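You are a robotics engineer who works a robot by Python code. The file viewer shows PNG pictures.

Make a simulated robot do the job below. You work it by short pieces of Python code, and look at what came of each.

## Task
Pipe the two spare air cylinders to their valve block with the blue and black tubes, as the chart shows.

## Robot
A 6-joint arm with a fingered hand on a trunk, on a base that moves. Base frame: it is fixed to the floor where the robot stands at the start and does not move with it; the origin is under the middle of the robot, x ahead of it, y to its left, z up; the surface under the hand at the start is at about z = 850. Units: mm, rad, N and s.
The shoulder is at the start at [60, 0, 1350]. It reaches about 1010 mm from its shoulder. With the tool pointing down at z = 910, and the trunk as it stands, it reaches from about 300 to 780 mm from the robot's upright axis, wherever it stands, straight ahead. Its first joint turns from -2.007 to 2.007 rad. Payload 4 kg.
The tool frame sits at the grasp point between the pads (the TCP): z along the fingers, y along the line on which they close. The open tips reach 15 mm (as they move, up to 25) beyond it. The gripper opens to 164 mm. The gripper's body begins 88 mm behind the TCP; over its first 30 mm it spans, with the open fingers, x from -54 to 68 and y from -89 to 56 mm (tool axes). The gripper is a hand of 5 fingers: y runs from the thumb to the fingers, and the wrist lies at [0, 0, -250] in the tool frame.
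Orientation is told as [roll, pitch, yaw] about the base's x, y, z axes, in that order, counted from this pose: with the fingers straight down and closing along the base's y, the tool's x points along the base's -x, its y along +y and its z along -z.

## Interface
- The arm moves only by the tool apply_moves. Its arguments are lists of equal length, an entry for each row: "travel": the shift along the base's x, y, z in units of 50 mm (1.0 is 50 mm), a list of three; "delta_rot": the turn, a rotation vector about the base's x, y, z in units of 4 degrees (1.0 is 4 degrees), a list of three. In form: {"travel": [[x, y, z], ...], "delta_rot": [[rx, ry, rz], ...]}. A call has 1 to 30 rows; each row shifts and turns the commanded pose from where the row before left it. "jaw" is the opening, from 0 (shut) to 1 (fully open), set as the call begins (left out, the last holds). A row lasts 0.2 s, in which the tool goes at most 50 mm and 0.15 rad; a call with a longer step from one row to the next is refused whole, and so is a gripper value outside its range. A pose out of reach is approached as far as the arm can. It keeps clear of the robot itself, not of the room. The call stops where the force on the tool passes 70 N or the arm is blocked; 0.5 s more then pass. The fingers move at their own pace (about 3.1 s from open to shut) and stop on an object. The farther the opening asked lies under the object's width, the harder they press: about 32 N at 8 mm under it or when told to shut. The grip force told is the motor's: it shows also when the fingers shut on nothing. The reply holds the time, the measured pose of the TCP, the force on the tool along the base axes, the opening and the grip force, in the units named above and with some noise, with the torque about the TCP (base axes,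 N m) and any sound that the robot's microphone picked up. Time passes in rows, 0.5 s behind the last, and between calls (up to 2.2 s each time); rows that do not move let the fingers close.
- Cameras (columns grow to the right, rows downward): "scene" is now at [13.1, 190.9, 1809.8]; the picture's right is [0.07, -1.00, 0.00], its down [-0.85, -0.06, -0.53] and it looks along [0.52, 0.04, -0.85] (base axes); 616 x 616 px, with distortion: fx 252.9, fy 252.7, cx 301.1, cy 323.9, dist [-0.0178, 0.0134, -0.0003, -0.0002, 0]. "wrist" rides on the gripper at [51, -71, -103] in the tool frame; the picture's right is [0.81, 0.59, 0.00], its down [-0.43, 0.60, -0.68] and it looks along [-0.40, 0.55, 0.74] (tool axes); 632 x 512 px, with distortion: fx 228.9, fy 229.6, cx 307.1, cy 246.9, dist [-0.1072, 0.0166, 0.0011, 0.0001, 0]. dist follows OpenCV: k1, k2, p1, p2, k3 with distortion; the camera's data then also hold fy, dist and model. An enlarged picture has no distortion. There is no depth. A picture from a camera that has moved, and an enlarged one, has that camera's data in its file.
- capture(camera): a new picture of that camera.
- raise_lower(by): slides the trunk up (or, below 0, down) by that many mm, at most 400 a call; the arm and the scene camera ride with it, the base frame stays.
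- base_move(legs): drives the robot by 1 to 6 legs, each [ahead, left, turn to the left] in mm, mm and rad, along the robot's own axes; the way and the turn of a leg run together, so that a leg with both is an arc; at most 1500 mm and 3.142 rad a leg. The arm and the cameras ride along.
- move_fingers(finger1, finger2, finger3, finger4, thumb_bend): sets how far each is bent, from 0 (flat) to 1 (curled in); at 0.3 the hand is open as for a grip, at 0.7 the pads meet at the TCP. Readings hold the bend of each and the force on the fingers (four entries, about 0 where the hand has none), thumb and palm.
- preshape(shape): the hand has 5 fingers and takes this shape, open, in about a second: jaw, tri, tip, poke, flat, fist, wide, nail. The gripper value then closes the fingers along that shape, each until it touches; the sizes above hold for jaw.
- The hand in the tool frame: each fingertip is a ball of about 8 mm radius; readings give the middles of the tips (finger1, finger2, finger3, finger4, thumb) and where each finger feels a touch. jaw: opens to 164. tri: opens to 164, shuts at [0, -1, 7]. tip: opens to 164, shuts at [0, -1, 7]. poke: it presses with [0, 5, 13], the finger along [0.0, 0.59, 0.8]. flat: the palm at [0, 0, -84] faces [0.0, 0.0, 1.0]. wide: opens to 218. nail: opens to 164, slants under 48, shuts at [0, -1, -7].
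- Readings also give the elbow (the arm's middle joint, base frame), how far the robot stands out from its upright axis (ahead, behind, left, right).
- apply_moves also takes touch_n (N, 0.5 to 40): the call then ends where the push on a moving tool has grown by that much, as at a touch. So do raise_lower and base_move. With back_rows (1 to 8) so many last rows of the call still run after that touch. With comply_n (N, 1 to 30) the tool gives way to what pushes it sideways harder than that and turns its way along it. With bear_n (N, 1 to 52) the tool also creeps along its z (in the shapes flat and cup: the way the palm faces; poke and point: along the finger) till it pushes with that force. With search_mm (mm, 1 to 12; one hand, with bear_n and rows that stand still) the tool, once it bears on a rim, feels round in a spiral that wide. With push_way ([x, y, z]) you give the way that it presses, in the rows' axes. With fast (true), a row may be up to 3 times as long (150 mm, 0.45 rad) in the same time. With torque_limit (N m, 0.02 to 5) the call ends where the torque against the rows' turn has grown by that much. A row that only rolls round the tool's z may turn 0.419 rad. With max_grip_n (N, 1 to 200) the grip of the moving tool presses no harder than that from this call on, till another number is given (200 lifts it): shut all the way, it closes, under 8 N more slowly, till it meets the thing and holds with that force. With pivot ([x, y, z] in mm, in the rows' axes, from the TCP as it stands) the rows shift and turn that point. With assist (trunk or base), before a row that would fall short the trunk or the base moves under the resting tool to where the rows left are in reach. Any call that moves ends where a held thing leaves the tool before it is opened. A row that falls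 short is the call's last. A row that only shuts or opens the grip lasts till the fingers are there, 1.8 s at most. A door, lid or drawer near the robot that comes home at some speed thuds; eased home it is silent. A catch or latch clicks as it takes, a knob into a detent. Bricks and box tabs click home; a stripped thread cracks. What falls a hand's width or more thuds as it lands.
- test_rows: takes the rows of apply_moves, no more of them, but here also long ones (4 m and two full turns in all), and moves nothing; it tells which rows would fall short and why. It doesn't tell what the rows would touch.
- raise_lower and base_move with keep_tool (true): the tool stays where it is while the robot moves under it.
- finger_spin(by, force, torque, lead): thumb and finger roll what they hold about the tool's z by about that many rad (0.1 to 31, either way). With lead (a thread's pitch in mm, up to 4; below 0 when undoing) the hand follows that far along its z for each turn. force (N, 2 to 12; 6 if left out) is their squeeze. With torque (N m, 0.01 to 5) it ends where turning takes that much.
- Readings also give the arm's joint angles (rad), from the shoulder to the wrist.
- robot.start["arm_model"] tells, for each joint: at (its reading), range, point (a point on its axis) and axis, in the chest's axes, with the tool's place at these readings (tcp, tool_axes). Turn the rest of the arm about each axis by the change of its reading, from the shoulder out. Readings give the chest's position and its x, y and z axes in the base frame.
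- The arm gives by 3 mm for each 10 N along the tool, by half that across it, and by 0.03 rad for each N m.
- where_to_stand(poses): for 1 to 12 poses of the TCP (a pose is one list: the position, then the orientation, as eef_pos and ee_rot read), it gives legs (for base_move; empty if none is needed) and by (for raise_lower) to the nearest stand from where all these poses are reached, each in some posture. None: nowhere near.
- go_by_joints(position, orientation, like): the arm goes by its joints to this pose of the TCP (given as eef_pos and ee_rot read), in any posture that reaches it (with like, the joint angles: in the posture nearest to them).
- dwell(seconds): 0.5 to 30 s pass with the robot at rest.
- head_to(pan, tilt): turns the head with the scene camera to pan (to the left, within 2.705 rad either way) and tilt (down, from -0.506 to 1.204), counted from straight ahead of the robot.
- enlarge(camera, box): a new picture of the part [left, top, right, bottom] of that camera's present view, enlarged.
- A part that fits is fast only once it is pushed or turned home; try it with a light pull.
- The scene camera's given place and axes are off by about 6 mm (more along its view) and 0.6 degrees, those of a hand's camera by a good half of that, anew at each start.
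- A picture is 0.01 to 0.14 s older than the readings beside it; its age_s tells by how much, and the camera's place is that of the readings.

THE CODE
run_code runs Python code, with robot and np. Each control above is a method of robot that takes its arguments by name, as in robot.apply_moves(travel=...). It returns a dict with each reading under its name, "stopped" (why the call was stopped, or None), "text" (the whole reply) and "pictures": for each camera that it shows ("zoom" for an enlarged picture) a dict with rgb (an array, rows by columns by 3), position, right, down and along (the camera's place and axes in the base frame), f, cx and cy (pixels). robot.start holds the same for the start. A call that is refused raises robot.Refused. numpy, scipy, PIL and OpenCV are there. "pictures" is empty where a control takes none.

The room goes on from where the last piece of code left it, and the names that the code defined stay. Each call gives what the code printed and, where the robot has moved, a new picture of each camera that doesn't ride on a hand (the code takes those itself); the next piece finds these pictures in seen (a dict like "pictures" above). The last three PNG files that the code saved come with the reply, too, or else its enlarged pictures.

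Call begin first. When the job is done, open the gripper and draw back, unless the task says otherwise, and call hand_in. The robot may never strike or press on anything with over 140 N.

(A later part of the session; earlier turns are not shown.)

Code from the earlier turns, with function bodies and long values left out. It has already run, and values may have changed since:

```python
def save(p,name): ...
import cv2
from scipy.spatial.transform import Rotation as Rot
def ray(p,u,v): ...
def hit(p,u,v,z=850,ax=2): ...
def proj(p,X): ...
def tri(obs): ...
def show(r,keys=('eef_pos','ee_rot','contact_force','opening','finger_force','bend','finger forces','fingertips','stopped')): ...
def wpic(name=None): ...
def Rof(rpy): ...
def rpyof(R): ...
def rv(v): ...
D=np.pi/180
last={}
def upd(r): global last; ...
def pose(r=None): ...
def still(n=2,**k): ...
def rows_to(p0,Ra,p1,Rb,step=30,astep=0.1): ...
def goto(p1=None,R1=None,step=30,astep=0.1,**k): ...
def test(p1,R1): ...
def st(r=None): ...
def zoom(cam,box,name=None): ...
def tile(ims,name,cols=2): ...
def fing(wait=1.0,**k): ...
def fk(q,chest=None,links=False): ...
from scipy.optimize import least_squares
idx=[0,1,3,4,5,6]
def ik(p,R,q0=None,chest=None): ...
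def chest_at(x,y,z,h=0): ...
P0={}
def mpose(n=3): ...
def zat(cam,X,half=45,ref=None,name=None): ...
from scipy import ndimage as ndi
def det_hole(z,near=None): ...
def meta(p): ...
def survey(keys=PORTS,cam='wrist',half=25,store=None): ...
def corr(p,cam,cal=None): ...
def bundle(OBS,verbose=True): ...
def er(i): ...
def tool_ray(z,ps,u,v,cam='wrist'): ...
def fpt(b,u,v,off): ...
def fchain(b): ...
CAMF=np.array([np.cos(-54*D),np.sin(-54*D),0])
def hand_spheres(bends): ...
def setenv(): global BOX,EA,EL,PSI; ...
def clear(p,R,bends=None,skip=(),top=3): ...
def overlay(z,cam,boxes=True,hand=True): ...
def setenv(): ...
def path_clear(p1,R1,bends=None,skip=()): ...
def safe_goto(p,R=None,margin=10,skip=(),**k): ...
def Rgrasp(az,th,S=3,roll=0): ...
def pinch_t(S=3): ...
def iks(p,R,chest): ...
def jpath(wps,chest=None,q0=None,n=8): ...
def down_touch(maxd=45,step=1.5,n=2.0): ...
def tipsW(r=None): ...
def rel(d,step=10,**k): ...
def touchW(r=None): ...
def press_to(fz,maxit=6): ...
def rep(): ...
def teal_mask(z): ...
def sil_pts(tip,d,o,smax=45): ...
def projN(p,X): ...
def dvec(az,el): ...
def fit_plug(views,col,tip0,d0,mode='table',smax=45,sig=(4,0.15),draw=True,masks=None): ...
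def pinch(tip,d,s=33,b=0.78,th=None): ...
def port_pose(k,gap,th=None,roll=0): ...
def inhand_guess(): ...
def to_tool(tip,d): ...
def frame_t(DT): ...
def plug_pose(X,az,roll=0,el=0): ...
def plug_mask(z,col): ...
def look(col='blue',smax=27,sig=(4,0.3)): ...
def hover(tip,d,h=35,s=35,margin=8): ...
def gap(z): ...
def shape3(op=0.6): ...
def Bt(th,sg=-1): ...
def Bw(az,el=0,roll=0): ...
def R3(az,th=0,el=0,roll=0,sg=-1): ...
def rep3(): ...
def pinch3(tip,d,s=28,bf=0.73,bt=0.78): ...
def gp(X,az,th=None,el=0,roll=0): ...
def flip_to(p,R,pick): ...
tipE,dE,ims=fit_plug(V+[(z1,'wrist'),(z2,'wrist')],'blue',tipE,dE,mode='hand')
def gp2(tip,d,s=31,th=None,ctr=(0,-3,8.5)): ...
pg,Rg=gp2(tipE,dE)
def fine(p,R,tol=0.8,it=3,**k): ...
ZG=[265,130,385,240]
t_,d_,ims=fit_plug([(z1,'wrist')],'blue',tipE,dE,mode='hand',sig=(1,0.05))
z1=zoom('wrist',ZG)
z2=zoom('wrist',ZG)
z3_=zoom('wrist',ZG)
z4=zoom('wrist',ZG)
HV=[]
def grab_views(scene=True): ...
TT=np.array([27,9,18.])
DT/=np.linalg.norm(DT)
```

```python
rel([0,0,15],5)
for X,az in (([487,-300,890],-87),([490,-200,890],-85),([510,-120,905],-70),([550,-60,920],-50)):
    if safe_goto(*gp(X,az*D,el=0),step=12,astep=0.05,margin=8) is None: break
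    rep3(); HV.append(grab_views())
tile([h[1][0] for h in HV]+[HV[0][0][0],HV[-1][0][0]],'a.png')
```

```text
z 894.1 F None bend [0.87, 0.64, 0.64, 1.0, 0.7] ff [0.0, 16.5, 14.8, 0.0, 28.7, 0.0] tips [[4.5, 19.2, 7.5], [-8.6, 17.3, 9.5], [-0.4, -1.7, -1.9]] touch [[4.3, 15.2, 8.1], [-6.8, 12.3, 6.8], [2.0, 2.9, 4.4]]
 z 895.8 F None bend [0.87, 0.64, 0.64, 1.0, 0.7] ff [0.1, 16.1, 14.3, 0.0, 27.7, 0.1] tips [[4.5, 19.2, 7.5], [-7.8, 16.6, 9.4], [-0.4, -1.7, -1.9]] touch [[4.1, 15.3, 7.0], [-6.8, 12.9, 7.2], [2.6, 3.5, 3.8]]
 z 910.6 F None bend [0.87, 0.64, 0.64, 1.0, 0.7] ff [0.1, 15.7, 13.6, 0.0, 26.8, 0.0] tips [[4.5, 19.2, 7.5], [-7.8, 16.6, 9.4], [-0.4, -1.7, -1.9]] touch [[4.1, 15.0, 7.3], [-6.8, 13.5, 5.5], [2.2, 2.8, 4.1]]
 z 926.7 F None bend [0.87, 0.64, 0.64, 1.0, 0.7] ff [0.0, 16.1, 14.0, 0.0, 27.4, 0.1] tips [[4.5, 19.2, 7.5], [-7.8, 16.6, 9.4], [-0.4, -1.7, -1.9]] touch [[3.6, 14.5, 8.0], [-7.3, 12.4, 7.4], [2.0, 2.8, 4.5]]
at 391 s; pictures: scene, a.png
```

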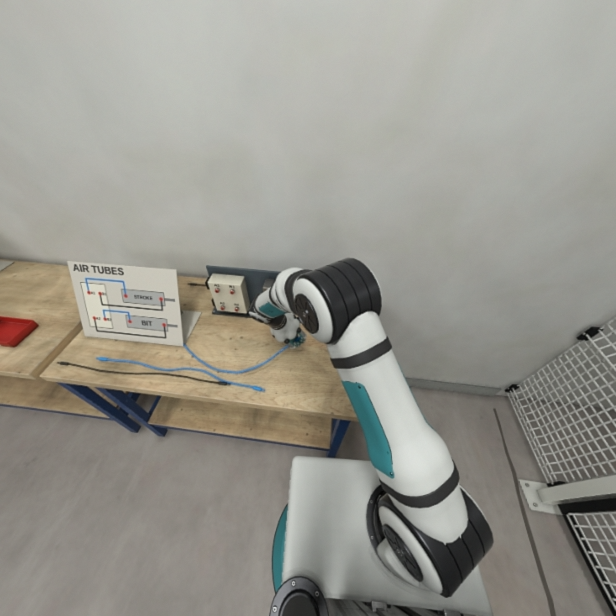

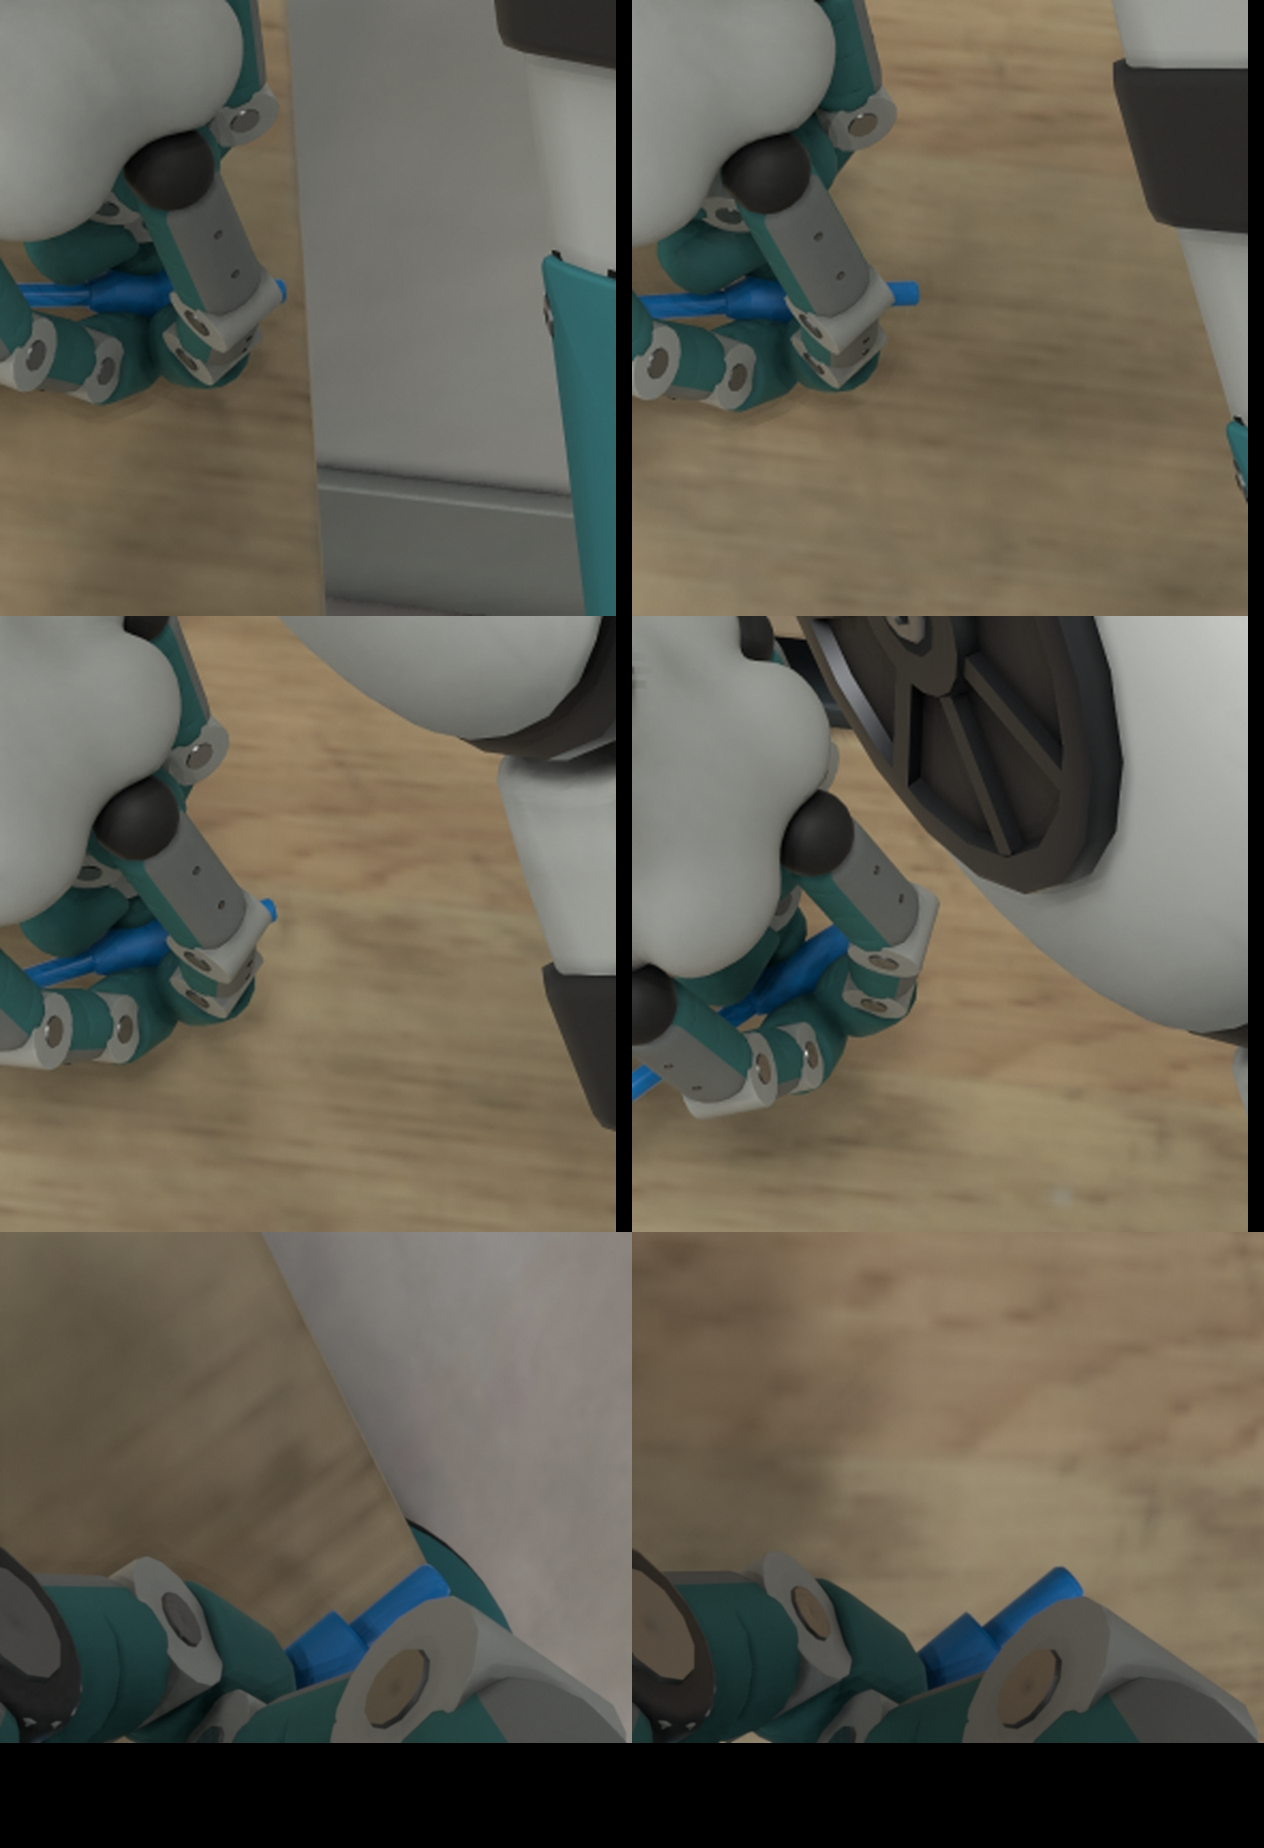

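```python
def vt(v):
    z,cam,p,R=v; c=corr(z,cam); c=dict(c); c['position']=R.T@(c['position']-p)
    for k in ('right','down','along'): c[k]=R.T@c[k]
    return c
S=[vt(h[1]) for h in HV]; Wv=vt(HV[1][0])
tT,res=tri([(S[0],286,291),(S[1],286,293),(S[2],273,293),(Wv,437,345)]); print(tT,res)
for i,uv in enumerate([(286,291),(286,293),(273,293)]): print(tri([(S[i],*uv),(Wv,437,345)]))
# rear of cone: on scene rays, 46 mm from the tip and in the wrist camera's plane through the axis
n=np.cross(ray(Wv,437,345)[1],ray(Wv,352,405)[1]); n/=np.linalg.norm(n)
for i,uv in enumerate([(91,294),(93,304),(95,346),(123,392)]):
    o,d=ray(S[i],*uv); X=o+d*((Wv['position']-o)@n)/(d@n); dd=tT-X; print(X,np.linalg.norm(dd),'pitch',np.arcsin(dd[2]/np.linalg.norm(dd))/D,'yaw',np.arctan2(dd[1],dd[0])/D)
O=[]; print(survey(cam='scene',half=14,store=O))
for o in O: print(o['k'],hit(corr(o['p'],'scene'),*o['uv'],P0[o['k']][2])-P0[o['k']])
zoom('scene',[150,290,290,400],'a.png');
```

```text
[28.6  9.2 17. ] [0.9 0.5 1.5 0.9]
(array([29.5,  9.2, 17.2]), array([0., 0.]))
(array([28.8,  9.5, 17.4]), array([0.6, 0.6]))
(array([28.3,  9. , 16.6]), array([1.2, 1.2]))
[-13.7   6.2   3.6] 44.494415485764996 pitch 17.57614269724682 yaw 4.18050032094266
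[-15.9   6.6   3.8] 46.468376707978656 pitch 16.538217564467384 yaw 3.4642036188431735
[-15.9   6.4   3.5] 46.5973620102982 pitch 16.840169962218383 yaw 3.6711811516351966
[-15.4   6.7   4.1] 45.94730506119044 pitch 16.33116028619381 yaw 3.3229760950340426
['A1', 'B1', 'A2', 'B2']
A1 [ 1.4 -1.   0. ]
B1 [ 1.6 -0.8  0. ]
A2 [ 1.4 -0.2  0. ]
B2 [ 1.7 -0.6  0. ]
at 391 s; pictures: a.png
```

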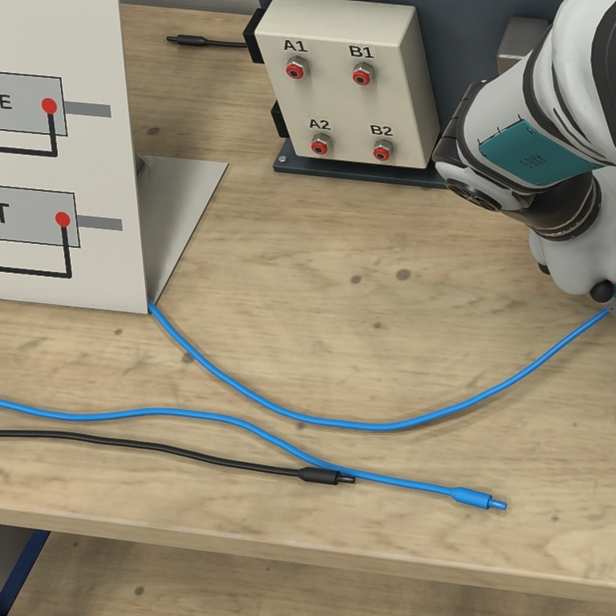

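```python
TT=np.array([28.8,9.3,17.2]); DT=dvec(3.6*D,16.7*D)
def plug_pose(X,az,roll=0,el=0):
    u=np.array([0,0,-1.]); u=u-DT*(u@DT); u/=np.linalg.norm(u)
    R=Bw(az,el,roll)@np.array([DT,np.cross(u,DT),u]); return np.array(X)-R@TT,R
_hs=hand_spheres
def hand_spheres(bends):
    S,N=_hs(bends); m=np.array([n=='body' for n in N]); S[m,:2]*=41/44.; S[m&(S[:,2]==-100),2]=-99
    keep=np.array([n!='cam' for n in N]); S=S[keep]; N=[n for n in N if n!='cam']
    ex=[[55.8,-77.6,-112,21]]+[np.r_[CAMF*r_+[0,0,zz],9] for r_,zz in ((80,-122),(65,-130),(50,-138))]
    return np.vstack([S,ex]),N+['cam']*4
for roll in (-30,-15,0,15,25,35,50): print(roll,clear(*plug_pose(P0['BL']+EA*14,PSI,roll*D),top=4))
```

```text
-30 [(-6.8, 'block', 'cam'), (-3.4, 'fitBL', 'f2.2'), (-0.8, 'fitB1', 'cam'), (-0.8, 'fitSL', 'f2.0')]
-15 [(-12.5, 'fitB1', 'cam'), (-6.8, 'block', 'cam'), (-3.4, 'fitBL', 'f2.2'), (-2.0, 'fitSL', 'f2.0')]
0 [(-3.4, 'fitBL', 'f2.2'), (-2.3, 'fitSL', 'body'), (-2.2, 'block', 'cam'), (2.7, 'cyl', 'f1.0')]
15 [(-10.1, 'fitSL', 'f1.0'), (-3.4, 'fitBL', 'f2.2'), (2.7, 'cyl', 'f1.0'), (33.6, 'block', 'cam')]
25 [(-4.5, 'fitSL', 'f1.0'), (-3.4, 'fitBL', 'f2.2'), (2.7, 'cyl', 'f1.0'), (49.2, 'panel', 'cam')]
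35 [(-3.4, 'fitBL', 'f2.2'), (2.7, 'cyl', 'f1.0'), (9.6, 'fitSL', 'f1.0'), (49.2, 'panel', 'cam')]
50 [(-3.4, 'fitBL', 'f2.2'), (2.7, 'cyl', 'f1.0'), (28.4, 'fitSL', 'f5.0'), (41.2, 'fitSR', 'wrist')]
at 391 s; pictures: none, as the robot has not moved
```

```python
ROLL=38*D
wps=[plug_pose([600,0,925],-25*D,20*D),plug_pose(P0['BL']-EA*45,PSI,ROLL),plug_pose(P0['BL']+EA*14,PSI,ROLL)]
jpath(wps)
```

```text
[-0.54, 0.7, 1.76, 2.86, -0.24, -0.35] err 4.7 min|q5| 0.24 maxjump 0.16
[-0.43, 0.78, 1.72, 1.52, 0.39, 0.72] err 41.6 min|q5| 0.01 maxjump 1.65
[-0.38, 0.89, 1.51, 1.26, 0.44, 0.97] err 0 min|q5| 0.39 maxjump 0.04
at 391 s; pictures: none, as the robot has not moved
```

```python
def sim_joint(qa_,qb_,n=10):
    for t in np.linspace(0,1,n+1):
        p,R=fk(qa_*(1-t)+qb_*t); d=R@DT
        print(round(t,1),p+R@TT,'az %.0f el %.0f'%(np.arctan2(d[1],d[0])/D,np.arcsin(d[2])/D),clear(p,R,top=1))
A=plug_pose([585,0,930],-30*D,12*D); B=plug_pose(P0['BL']-EA*60+[0,-10,0],-12*D,ROLL)
qA=jpath([A]); qB,e=ik(*B,[-0.43,0.78,0,1.72,1.5,0.39,0.72]); print(qB[idx]*100,e)
sim_joint(qA,qB)
```

```text
[-0.59, 0.71, 1.67, 2.76, -0.47, -0.17] err 0 min|q5| 0.47 maxjump 0.11
[-47.  73. 181. 183.  29.  55.] 0.0
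0.0 [586.2   0.7 933.1] az -30 el 0 [(57.2, 'fitSL', 'cam')]
0.1 [602.1  -0.3 935.2] az -30 el 3 [(53.5, 'cyl', 'cam')]
0.2 [615.3   1.2 937.3] az -29 el 5 [(51.4, 'cyl', 'cam')]
0.3 [625.7   4.8 939.1] az -28 el 6 [(51.0, 'cyl', 'cam')]
0.4 [633.   10.2 940.4] az -26 el 7 [(46.7, 'fitBL', 'f5.2')]
0.5 [637.   17.1 940.8] az -25 el 7 [(42.4, 'fitBL', 'f5.2')]
0.6 [637.6  25.1 940.3] az -23 el 7 [(41.7, 'fitBL', 'f5.2')]
0.7 [634.7  33.7 938.7] az -20 el 6 [(44.2, 'fitBL', 'f2.2')]
0.8 [628.3  42.4 936.1] az -18 el 5 [(46.8, 'fitBL', 'f2.2')]
0.9 [618.4  50.8 932.3] az -15 el 3 [(54.7, 'fitBL', 'f2.2')]
1.0 [605.1  58.4 927.6] az -12 el 0 [(61.9, 'table', 'f3.2')]
at 391 s; pictures: none, as the robot has not moved
```

```python
A=plug_pose([575,0,935],-30*D,12*D); B=plug_pose(P0['BL']-EA*65+[0,-10,10],-12*D,ROLL)
safe_goto(*A,step=12,astep=0.05); st()
qB,e=ik(*B,qB)
r=upd(robot.go_by_joints(position=[float(x) for x in B[0]],orientation=[float(x) for x in rpyof(B[1])],like=[float(x) for x in qB])); st(); rep3()
O2=[]; print(survey(store=O2))
tile([wpic(),zoom('wrist',ZG),zoom('scene',[150,260,330,410])],'a.png')
```

```text
pos [548.8, 22.5, 946.3] rot [-0.199, 0.296, 2.62] F [0.6, -0.9, -0.8] op 9.2 g 27.5 ff [0.0, 16.2, 12.4, 0.1, 27.4, 0.1] q [-0.6, 0.681, 0.0, 1.707, 2.752, -0.469, -0.154] 
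Traceback (most recent call last):
  File "code63", line 4, in <module>
    r=upd(robot.go_by_joints(position=[float(x) for x in B[0]],orientation=[float(x) for x in rpyof(B[1])],like=[float(x) for x in qB])); st(); rep3()
          ~~~~~~~~~~~~~~~~~~^^^^^^^^^^^^^^^^^^^^^^^^^^^^^^^^^^^^^^^^^^^^^^^^^^^^^^^^^^^^^^^^^^^^^^^^^^^^^^^^^^^^^^^^^^^^^^^^^^^^^^^^^^^
Refused: it found no way there; nothing moved
at 394 s; pictures: scene
```

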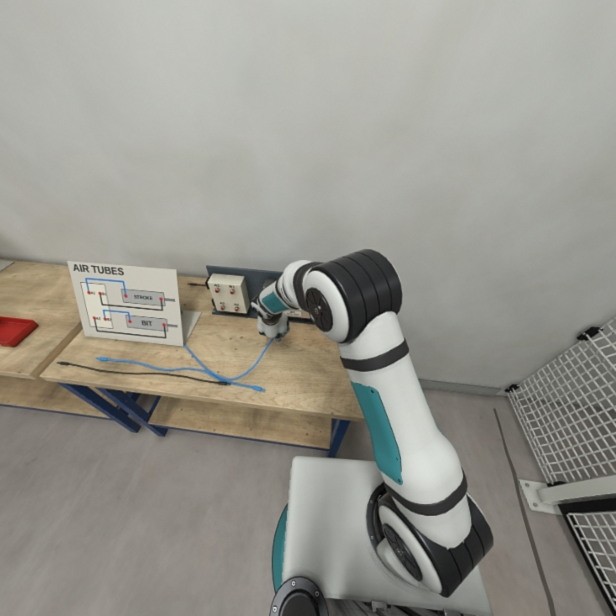

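```python
def wrist_path(qs,Xs,n=10):
    out=[]; q=np.array(qs[0],float)
    for k in range(len(qs)-1):
        for t in np.linspace(0,1,n+1)[1:]:
            qq=np.array(qs[k])*(1-t)+np.array(qs[k+1])*t; X=np.array(Xs[k])*(1-t)+np.array(Xs[k+1])*t
            def f(x):
                q2=qq.copy(); q2[[0,1,3]]=x; p,R=fk(q2); return p+R@TT-X
            s=least_squares(f,q[[0,1,3]]); q=qq.copy(); q[[0,1,3]]=s.x; out.append(fk(q))
    return out
def rows_of(poses,start):
    T=[];W=[]; p0,Ra=start
    for p,R in poses:
        T.append([float(x) for x in (p-p0)/50]); W.append([float(x) for x in Rot.from_matrix(R@Ra.T).as_rotvec()/(4*D)]); p0,Ra=p,R
    return T,W
qA=np.array(last['joint angles']); p,R=fk(qA); XA=p+R@TT; p,R=fk(qB); XB=p+R@TT
qM=qA.copy(); qM[4]=qB[4]; qM[5]=-0.2; qM[6]=qB[6]+0.1
PS=wrist_path([qA,qM,qB],[XA,(XA+XB)/2,XB],13)
for p,R in PS[::3]:
    d=R@DT; print(p+R@TT,'az %.0f el %.0f'%(np.arctan2(d[1],d[0])/D,np.arcsin(d[2])/D),clear(p,R,top=1))
T,W=rows_of(PS,fk(qA)); print(robot.test_rows(travel=T,delta_rot=W)['text'])
```

```text
[575.2   1.9 937.6] az -29 el 2 [(71.9, 'fitSL', 'cam')]
[577.7   9.  936.9] az -28 el 6 [(70.7, 'table', 'f3.2')]
[580.1  16.2 936.3] az -26 el 8 [(67.7, 'table', 'f3.2')]
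[582.6  23.4 935.6] az -24 el 10 [(65.6, 'table', 'f3.2')]
[585.   30.6 934.9] az -22 el 10 [(64.2, 'table', 'f3.2')]
[587.5  37.7 934.2] az -20 el 7 [(65.1, 'table', 'f3.2')]
[589.9  44.9 933.5] az -18 el 5 [(65.8, 'table', 'f3.2')]
[592.4  52.1 932.8] az -15 el 2 [(66.3, 'table', 'f3.2')]
[594.9  59.3 932.1] az -13 el 0 [(66.6, 'table', 'f3.2')]
every row is in reach
fingertips at the last pose, as now bent (base frame): [[542.0, 60.0, 950.0], [569.0, 58.0, 924.0], [559.0, 64.0, 922.0], [562.0, 33.0, 979.0], [563.0, 70.0, 944.0]]
at 394 s; pictures: scene
```

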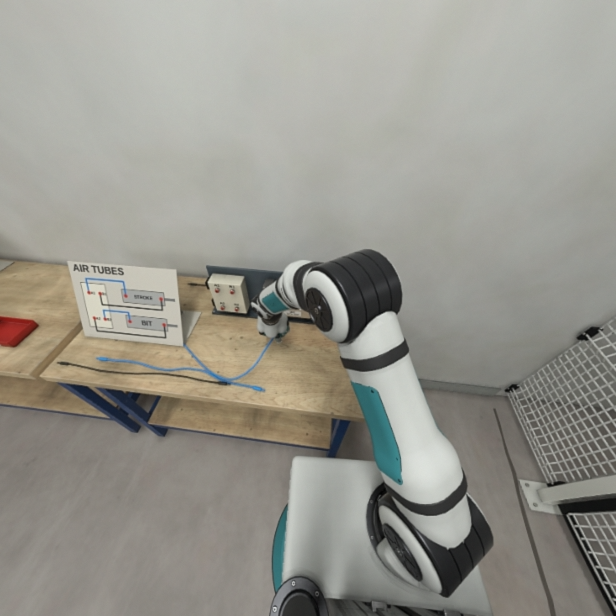

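```python
upd(robot.apply_moves(travel=T,delta_rot=W)); st()
O2=[]; print(survey(store=O2))
if last['joint angles'][5]>0.1:
    safe_goto(*plug_pose(P0['BL']-EA*40,PSI,ROLL),step=10,astep=0.05); still(2); st(); rep3(); print(survey(store=O2))
tile([wpic(),zoom('wrist',ZG),zoom('scene',[150,260,330,410])],'a.png')
```

```text
pos [564.0, 71.4, 941.4] rot [-0.679, 0.26, 2.802] F [1.0, -0.3, 1.0] op 8.6 g 31.7 ff [0.1, 17.9, 14.3, 0.1, 30.8, 0.0] q [-0.478, 0.71, 0.0, 1.829, 1.808, 0.295, 0.581] 
['BL', 'BR']
pos [587.4, 69.2, 933.6] rot [-0.67, 0.264, 2.934] F [0.16, 0.17, -0.03] op 8.0 g 29.3 ff [0.0, 17.0, 13.2, 0.0, 28.6, 0.0] q [-0.426, 0.784, 0.0, 1.709, 1.492, 0.389, 0.75] 
 z 933.6 F [0.16, 0.17, -0.03] bend [0.87, 0.64, 0.65, 1.0, 0.7] ff [0.0, 17.0, 13.2, 0.0, 28.6, 0.0] tips [[4.1, 20.4, 7.5], [-7.4, 15.3, 8.7], [-0.3, 1.3, -4.1]] touch [[4.1, 16.6, 6.8], [-6.6, 13.9, 3.7], [1.6, 5.3, 2.4]]
['BL']
at 402 s; pictures: scene, a.png
```

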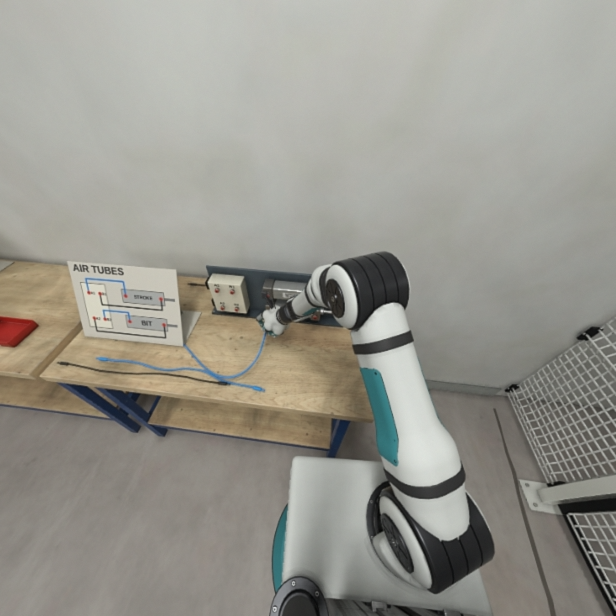

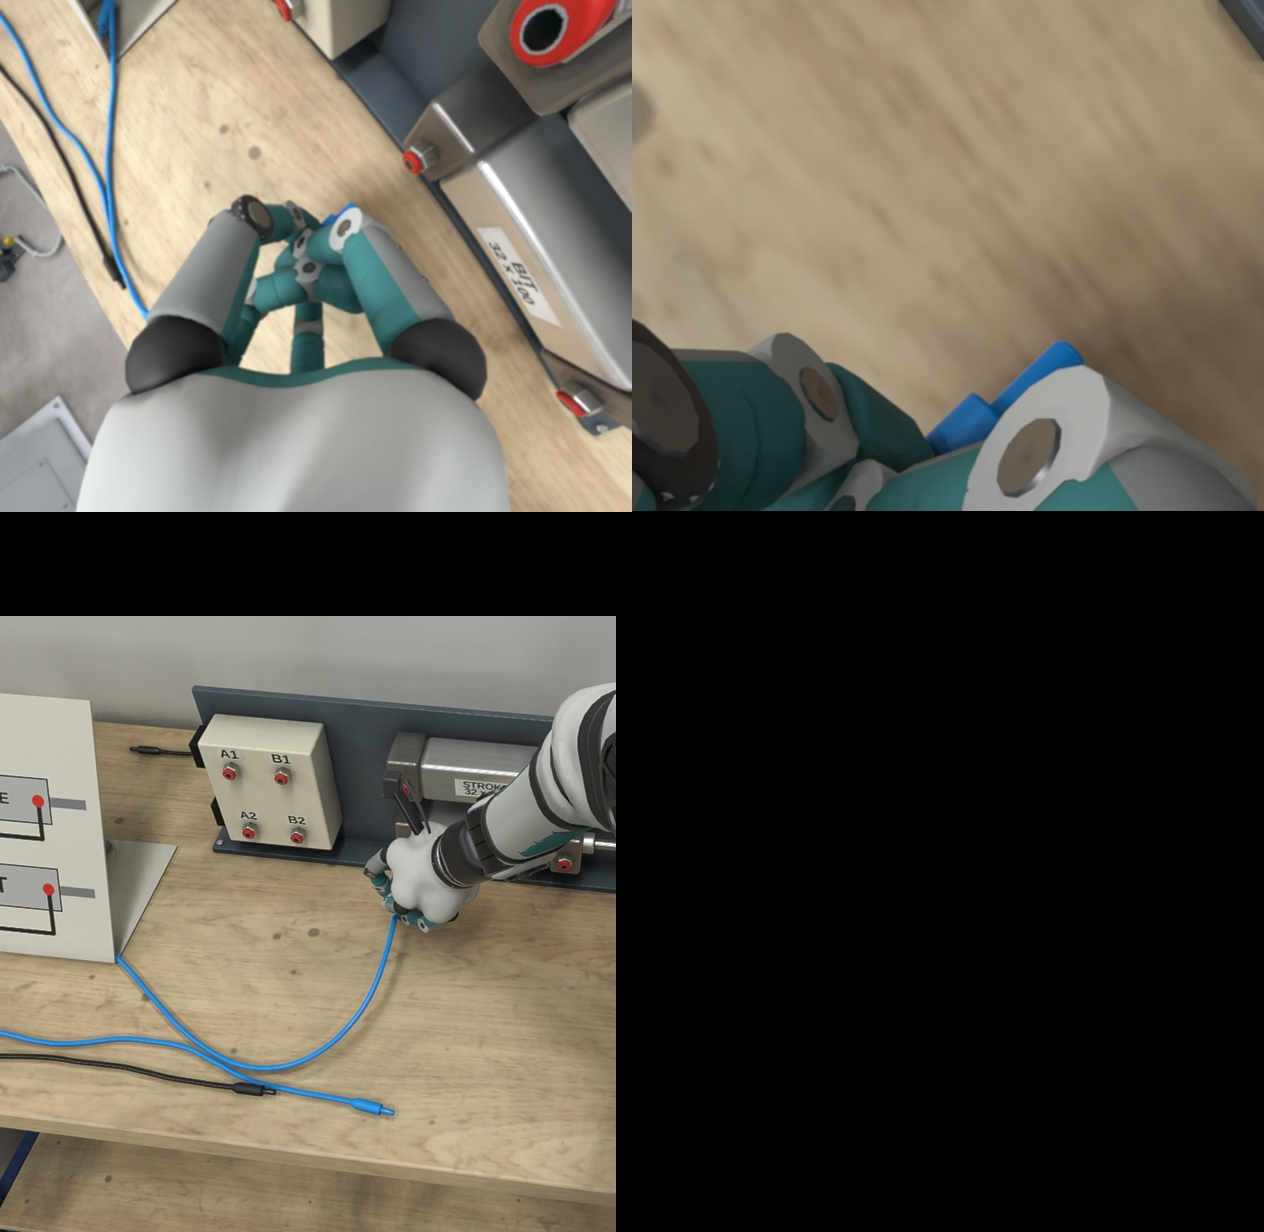

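```python
def avg_touch(n=4):
    A=[]
    for i in range(n):
        r=upd(robot.dwell(seconds=0.5)); A.append([t for t in r['touch'] if t])
    return np.mean(A,0)
def wood_mask(z):
    im=ndi.gaussian_filter(np.asarray(z['rgb']).astype(float),(0.6,0.6,0)); return (im[...,0]>im[...,2]*1.2+4)&(im[...,0]>im[...,1]*1.04)
def fit_hand(z,p,R,col,T0,D0,smax=27,sT=1.5,sD=0.06):
    c=vt((z,'wrist',p,R)); m=plug_mask(z,col)
    sd=ndi.gaussian_filter(np.where(m,-(ndi.distance_transform_edt(m)-0.5),ndi.distance_transform_edt(~m)-0.5),0.7)
    wd=ndi.distance_transform_edt(~wood_mask(z))
    x0=np.r_[T0,np.arctan2(D0[1],D0[0]),np.arcsin(D0[2])]; x=x0.copy()
    def samp(A,uv): return ndi.map_coordinates(A,[uv[:,1],uv[:,0]],order=1,mode='nearest')
    k=((T0-c['position'])@c['along'])/c['f']
    for fs,lim in ((2,12),(0.7,7),(0.2,4.5),(0.15,4.5)):
        u=samp(wd,projN(c,sil_pts(x[:3],dvec(x[3],x[4]),c['position'],smax)))<lim
        f=lambda x:np.r_[samp(sd,projN(c,sil_pts(x[:3],dvec(x[3],x[4]),c['position'],smax)[u]))*k,(x[:3]-x0[:3])/sT*0.2,(x[3:]-x0[3:])/sD*0.2]
        x=least_squares(f,x,loss='soft_l1',f_scale=fs,x_scale=[1,1,1,.03,.03]).x
    im=np.ascontiguousarray(z['rgb']).astype(np.uint8).copy()
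    for uv,uu in zip(projN(c,sil_pts(x[:3],dvec(x[3],x[4]),c['position'],smax)),u): cv2.circle(im,(int(round(uv[0])),int(round(uv[1]))),2 if uu else 1,(255,255,0) if uu else (255,0,0),-1)
    print('in hand tip',x[:3],'yaw %.1f pitch %.1f'%(x[3]/D,x[4]/D),'n',u.sum())
    return x[:3],dvec(x[3],x[4]),im
ZP=[315,165,395,230]
print(avg_touch())
T_,D_,im0=fit_hand(HV[1][0][0],HV[1][0][2],HV[1][0][3],'blue',TT,DT)
z=zoom('wrist',ZP); T_,D_,im1=fit_hand(z,*pose(),'blue',np.array([28.3,10.3,17.0]),dvec(2*D,20*D))
for o in O2: print(o['k'],hit(corr(o['p'],'wrist'),*o['uv'],P0[o['k']][2])-P0[o['k']])
tile([im0,im1],'a.png')
```

```text
[[ 4.2 17.2  6.6]
 [-7.7 15.1  3.8]
 [ 2.1  5.1  1.6]]
in hand tip [28.7 12.5 21.6] yaw -0.3 pitch 16.7 n 27
in hand tip [15.8 10.5 16.6] yaw -2.7 pitch 21.7 n 9
BL [ 0.9 -2.6  0. ]
BR [ 0.8 -2.4  0. ]
BL [ 1.8 -1.7  0. ]
at 404 s; pictures: scene, a.png
```

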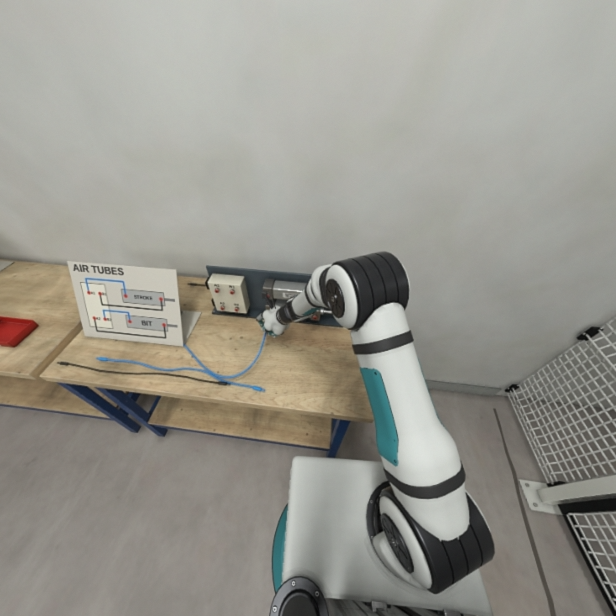

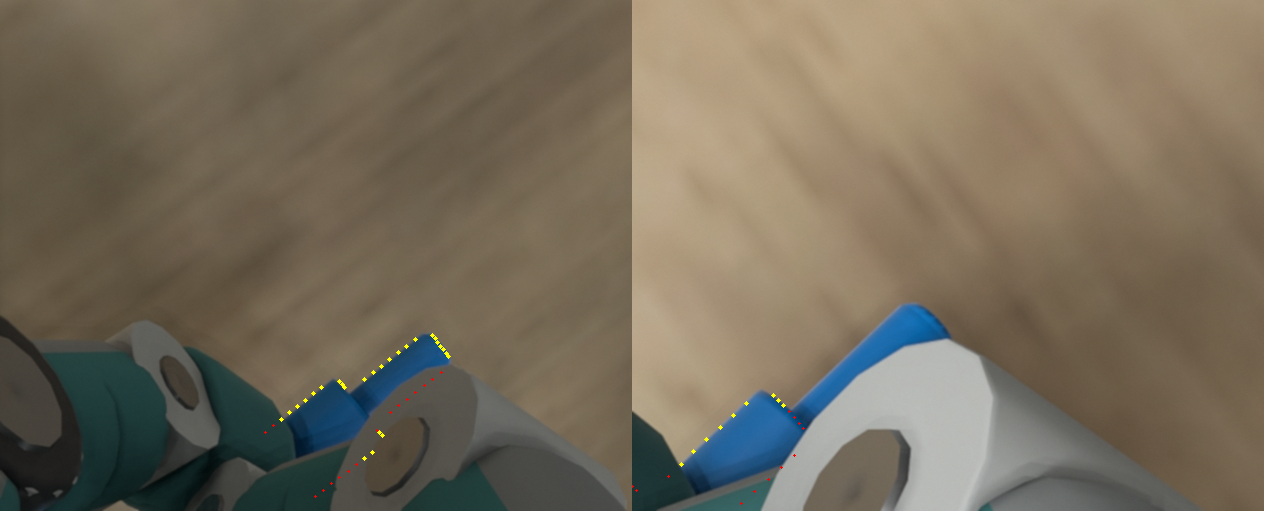

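```python
def fit_ct(z,ps,uvT,uvS,C,T0,D0,rc=5.8):
    c=vt((z,'wrist',*ps)); k=((T0-c['position'])@c['along'])/c['f']
    x0=np.r_[T0,np.arctan2(D0[1],D0[0]),np.arcsin(D0[2])]
    def f(x):
        d=dvec(x[3],x[4]); r=list((proj(c,x[:3])-uvT)*k/0.2)+list((proj(c,x[:3]-14*d)-uvS)*k/0.25)
        r+=[(np.linalg.norm(np.cross(q-x[:3],d))-rc)/0.5 for q in C]
        return np.r_[r,(x[:3]-x0[:3])/3,(x[3:]-x0[3:])/0.1]
    s=least_squares(f,x0,x_scale=[1,1,1,.03,.03]); x=s.x
    print('in hand tip',x[:3],'yaw %.1f pitch %.1f'%(x[3]/D,x[4]/D),s.fun[:7]); return x[:3],dvec(x[3],x[4])
C0=np.array([[4.03,15,7.6],[-6.9,12.8,6.7],[2.2,3.0,4.2]])
fit_ct(HV[1][0][0],HV[1][0][2:],[438,346],[356,408],C0,TT,DT)
T_,D_=fit_ct(z,pose(),[300,320],[171,429],np.array([[4.2,17.2,6.6],[-7.7,15.1,3.8],[2.1,5.1,1.6]]),TT,DT)
```

```text
in hand tip [29.3  9.8 17.8] yaw 3.1 pitch 21.2 [-0.2 -0.1  0.5  0.5  1.5 -0.4  0.4]
in hand tip [29.6 11.  19.1] yaw 1.6 pitch 25.8 [-0.1 -0.4  0.6  1.1  2.3 -0.2  1. ]
at 404 s; pictures: none, as the robot has not moved
```

```python
def shift_world(dx,dy,dpsi=0,about=None):
    global PSI,EA,EL
    about=P0['BL'].copy() if about is None else np.array(about,float); Rz=rv([0,0,dpsi]); f=lambda X:Rz@(X-about)+about+[dx,dy,0]
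    for k in P0: P0[k]=f(P0[k])
    for n,(c,Rb,h) in list(BOX.items()): BOX[n]=(f(c),Rz@Rb,h)
    PSI+=dpsi; EA=Rz@EA; EL=Rz@EL
shift_world(1.3,-2.1)
TT=np.array([29.2,10.7,18.5]); DT=dvec(2*D,23*D)
def clear_all(p,R,n=6,skip=()):
    S,N=hand_spheres(last['bend']); W=S[:,:3]@R.T+p; out={}
    for b,(c,Rb,h) in BOX.items():
        if b in skip: continue
        q=np.abs((W-c)@Rb)-h; d=np.linalg.norm(np.maximum(q,0),axis=1)+np.minimum(q.max(1),0)-S[:,3]
        for di,ni in zip(d,N): out[(b,ni)]=min(out.get((b,ni),1e9),round(float(di),1))
    return sorted((v,)+k for k,v in out.items())[:n]
print(clear_all(*plug_pose(P0['BL']+EA*14,PSI,ROLL)))
fine(*plug_pose(P0['BL']-EA*5,PSI,ROLL),touch_n=3); rep3()
def mark(z,pts,cam='wrist'):
    im=np.ascontiguousarray(z['rgb']).astype(np.uint8).copy(); c=corr(z,cam)
    for X,col in pts: cv2.drawMarker(im,tuple(int(round(x)) for x in proj(c,X)),col,cv2.MARKER_CROSS,9,1)
    return im
def port_view(k):
    z=zoom('wrist',ZP); p,R=pose(); t=p+R@TT; d=R@DT
    print('tip-port (ahead,left,up)',np.array([EA,EL,[0,0,1]])@(t-P0[k]))
    return z,mark(z,[(P0[k],(0,255,0))]+[(t+d*s,(255,255,0)) for s in (-14,0,5)])
z,im=port_view('BL'); tile([im,wpic()],'a.png'); print(det_hole(z))
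```

```text
[(-1.8, 'fitBL', 'f2.2'), (8.4, 'cyl', 'f2.1'), (8.4, 'cyl', 'f2.2'), (9.2, 'cyl', 'f1.0'), (9.2, 'cyl', 'f1.1'), (10.8, 'cyl', 'f2.0')]
 z 932.7 F None bend [0.87, 0.64, 0.65, 1.0, 0.74] ff [0.0, 18.1, 14.4, 0.0, 31.9, 0.0] tips [[4.1, 20.4, 7.5], [-8.2, 14.5, 9.2], [-0.4, 2.3, -3.1]] touch [[3.2, 17.0, 6.9], [-8.2, 15.3, 2.4], [2.0, 5.0, 0.1]]
tip-port (ahead,left,up) [-5.  -0.5  0. ]
None
at 406 s; pictures: scene, a.png
```

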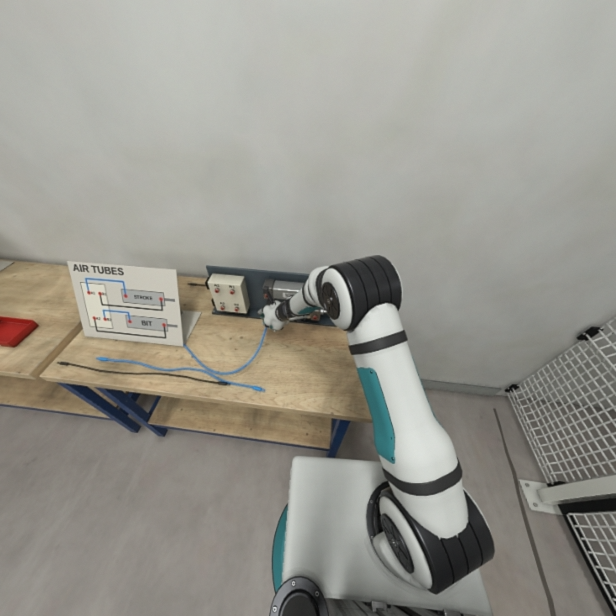

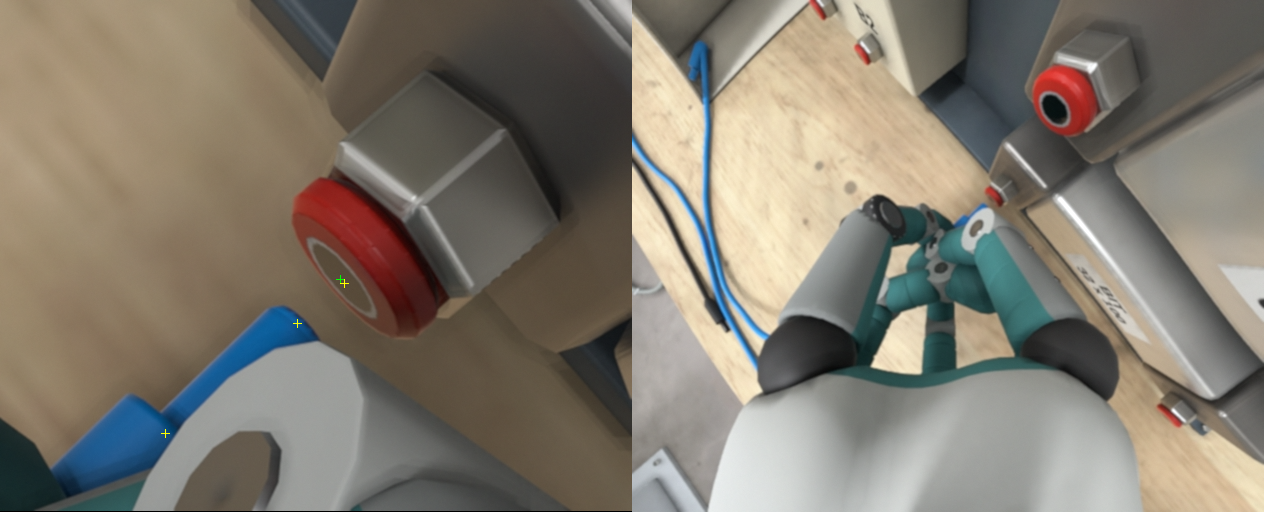

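```python
def push(dist,n,step=0.8,dirv=None):
    dirv=EA if dirv is None else dirv
    k=int(np.ceil(abs(dist)/step)); r=upd(robot.apply_moves(travel=[list(dirv*dist/k/50)]*k,delta_rot=[[0,0,0]]*k,touch_n=n))
    snd=[l for l in r['text'].split('\n') if any(w in l for w in ('sound','click','heard','thud','microphone'))]
    p,R=pose(); B=np.array([EA,EL,[0,0,1]])
    print('push: tip',B@(p+R@TT-P0[KEY]),'F',B@np.array(r['contact_force']),'ff',r['finger forces'],(r['stopped'] or '')[:40],snd)
    return r
KEY='BL'
rel(EL*0.5)
push(12,3); z,im=port_view('BL'); tile([im],'a.png',1); rep3()
```

```text
push: tip [ 0.7  1.2 -0.1] F [-2.4  0.5  0.4] ff [0.0, 16.5, 12.5, 0.0, 28.6, 0.1] stopped in row 10: the force on the tool []
tip-port (ahead,left,up) [ 0.7  1.2 -0.1]
 z 932.6 F None bend [0.87, 0.64, 0.65, 1.0, 0.72] ff [0.0, 16.5, 12.5, 0.0, 28.6, 0.1] tips [[3.9, 21.3, 7.7], [-8.5, 14.9, 7.5], [-0.2, 1.2, -4.0]] touch [[4.1, 16.8, 7.2], [-8.0, 14.6, 2.9], [2.3, 5.2, 0.9]]
at 409 s; pictures: scene, a.png
```

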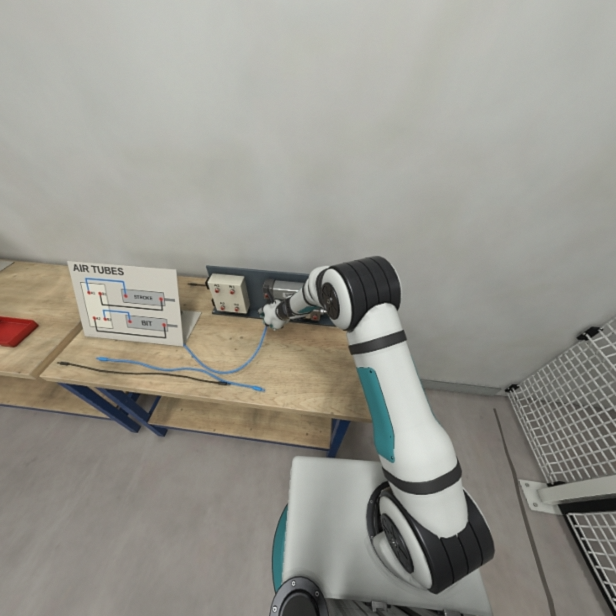

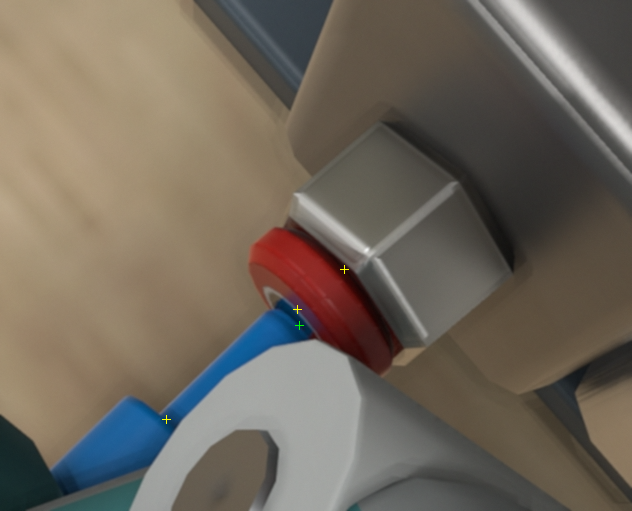

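```python
def port_view(k):
    z=zoom('wrist',ZP); c=corr(z,'wrist'); p,R=pose(); t=p+R@TT
    print('tip-port (ahead,left,up)',np.array([EA,EL,[0,0,1]])@(t-P0[k])); return z,z['rgb']
r=push(8,6,0.5); print(r['text']); z,im=port_view('BL'); tile([im],'a.png',1)
```

```text
push: tip [1.1 1.6 0.2] F [-2.9  1.1  0.5] ff [0.0, 16.9, 13.5, 0.0, 31.0, 0.0] stopped in row 7: the force on the tool  []
clock: 411.0
eef_pos: [629.1, 70.1, 932.9]
ee_rot: [-0.691, 0.34, 2.848]
contact_force: [-2.8, 1.3, 0.5]
wrist_torque: [0.0, -0.02, 0.0]
opening: 7.3
finger_force: 30.7
shape: fingers
bend: [0.87, 0.64, 0.65, 1.0, 0.71]
finger forces: [0.0, 16.9, 13.5, 0.0, 31.0, 0.0]
fingertips: [[-15.2, 5.6, -21.4], [3.9, 21.3, 7.7], [-8.8, 13.7, 7.4], [20.2, 6.8, -49.1], [1.0, 1.2, -4.6]]
touch: [-, [3.9, 17.0, 6.5], [-8.2, 14.6, 1.6], -, [2.1, 4.9, -0.1]]
joint angles: [-0.428, 0.836, 0.0, 1.632, 1.662, 0.314, 0.621]
elbow: [264.0, -183.3, 1406.5]
joints allow a turn about the tool's z of: [2.443, -3.665]
trunk travel left (down, up): [-729.0, 261.0]
robot x, y, heading: [-61.7, -304.3, -0.002]
stands out: [716.0, 329.0, 400.0, 308.0]
chest position: [-57.1, -301.0, 1200.7]
chest axes: [[1.0, 0.0002, -0.0014], [-0.0002, 1.0, -0.002], [0.0014, 0.002, 1.0]]
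head pan, tilt: [0.072, 0.85]
stopped in row 7: the force on the tool changed by as much as was asked; the commanded pose now lies on the row's line, as far along as the tool got
tip-port (ahead,left,up) [1.1 1.6 0.2]
at 411 s; pictures: scene, a.png
```

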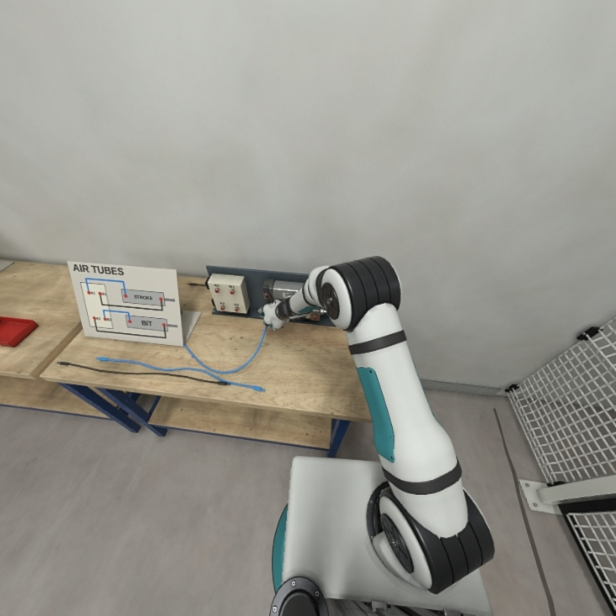

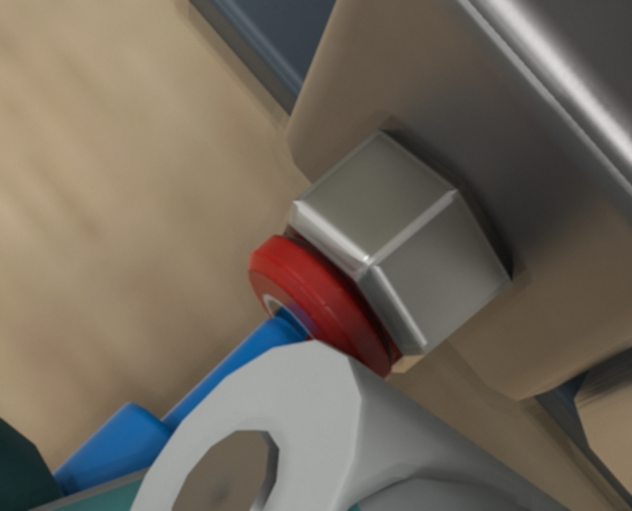

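```python
def depth():
    p,R=pose(); return EA@(p+R@TT-P0[KEY])
def probes(offs,n=3,back=2.5,go=8,thr=3.5):
    cur=np.zeros(2); ims=[]
    for o in offs:
        o=np.array(o,float); dlt=o-cur; cur=o
        upd(robot.apply_moves(travel=[list(-EA*back/50),list((EL*dlt[0]+[0,0,dlt[1]])/50)],delta_rot=[[0,0,0]]*2))
        print(o,end=' '); push(go,n,0.8); ims.append(zoom('wrist',ZP))
        if depth()>thr: break
    return ims
ims=probes([(0.9,1.5),(0.9,3.0),(0.9,0),(0.9,-1.5)]); tile(ims,'a.png'); rep3()
```

```text
[0.9 1.5] push: tip [4.  2.1 1.5] F [-1.4  0.6  0.8] ff [0.0, 16.7, 15.4, 0.0, 34.4, 0.1] stopped in row 9: the force on the tool  []
 z 934.2 F None bend [0.87, 0.64, 0.65, 1.0, 0.76] ff [0.0, 16.7, 15.4, 0.0, 34.4, 0.1] tips [[3.9, 21.3, 7.7], [-7.9, 15.6, 8.0], [-0.4, 1.3, -5.2]] touch [[4.1, 16.2, 5.9], [-8.4, 16.2, 2.0], [1.7, 5.0, -1.3]]
at 414 s; pictures: scene, a.png
```

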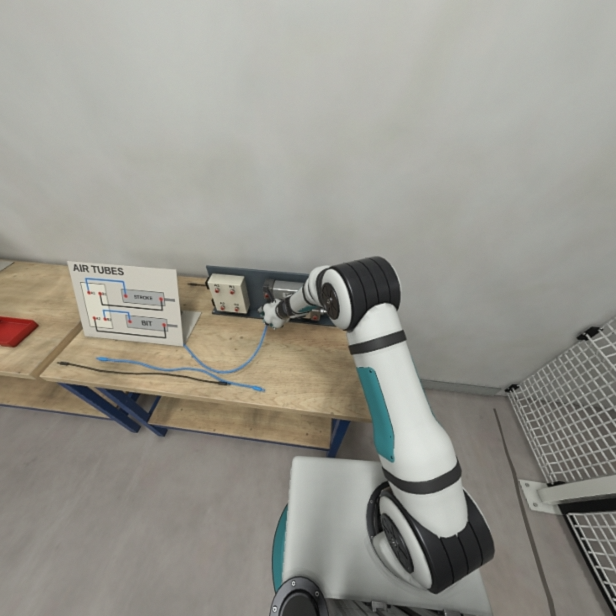

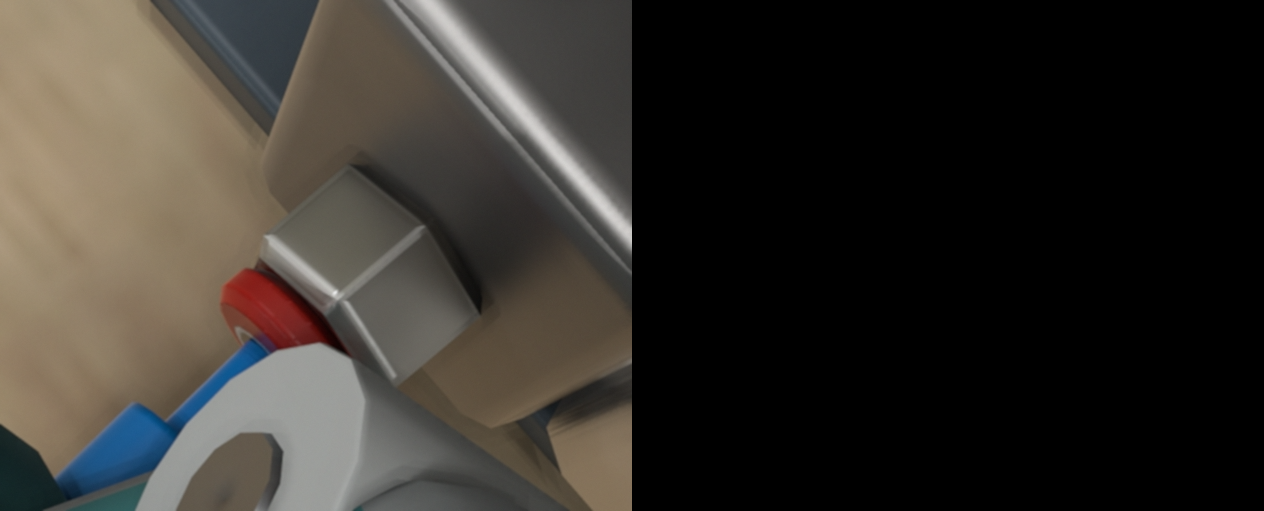

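```python
r=push(16,20,0.8); print(r['text']); z,im=port_view('BL'); tile([im,wpic()],'a.png')
```

```text
push: tip [10.5  1.6  1.4] F [-18.6   4.3  -1.6] ff [0.1, 16.0, 12.7, 0.0, 31.9, 0.0]  []
clock: 418.3
eef_pos: [638.6, 69.4, 934.3]
ee_rot: [-0.689, 0.332, 2.85]
contact_force: [-18.2, 5.6, -1.6]
wrist_torque: [0.06, 0.05, -0.07]
opening: 7.4
finger_force: 30.6
shape: fingers
bend: [0.87, 0.65, 0.65, 1.0, 0.71]
finger forces: [0.1, 16.0, 12.7, 0.0, 31.9, 0.0]
fingertips: [[-15.2, 4.8, -22.4], [2.7, 21.1, 7.7], [-10.5, 13.0, 7.9], [20.2, 6.8, -49.1], [0.0, 1.3, -5.3]]
touch: [-, [1.9, 16.5, 5.1], [-9.9, 15.9, 1.6], -, [0.6, 5.1, -0.8]]
joint angles: [-0.417, 0.86, 0.0, 1.581, 1.553, 0.326, 0.726]
elbow: [267.5, -183.9, 1401.7]
joints allow a turn about the tool's z of: [2.269, -3.665]
trunk travel left (down, up): [-729.0, 261.0]
robot x, y, heading: [-61.9, -304.3, -0.002]
stands out: [727.0, 329.0, 401.0, 308.0]
chest position: [-59.2, -299.5, 1200.9]
chest axes: [[1.0, 0.0006, 0.0002], [-0.0006, 1.0, -0.0025], [-0.0002, 0.0025, 1.0]]
head pan, tilt: [0.072, 0.85]
tip-port (ahead,left,up) [10.5  1.6  1.4]
at 418 s; pictures: scene, a.png
```

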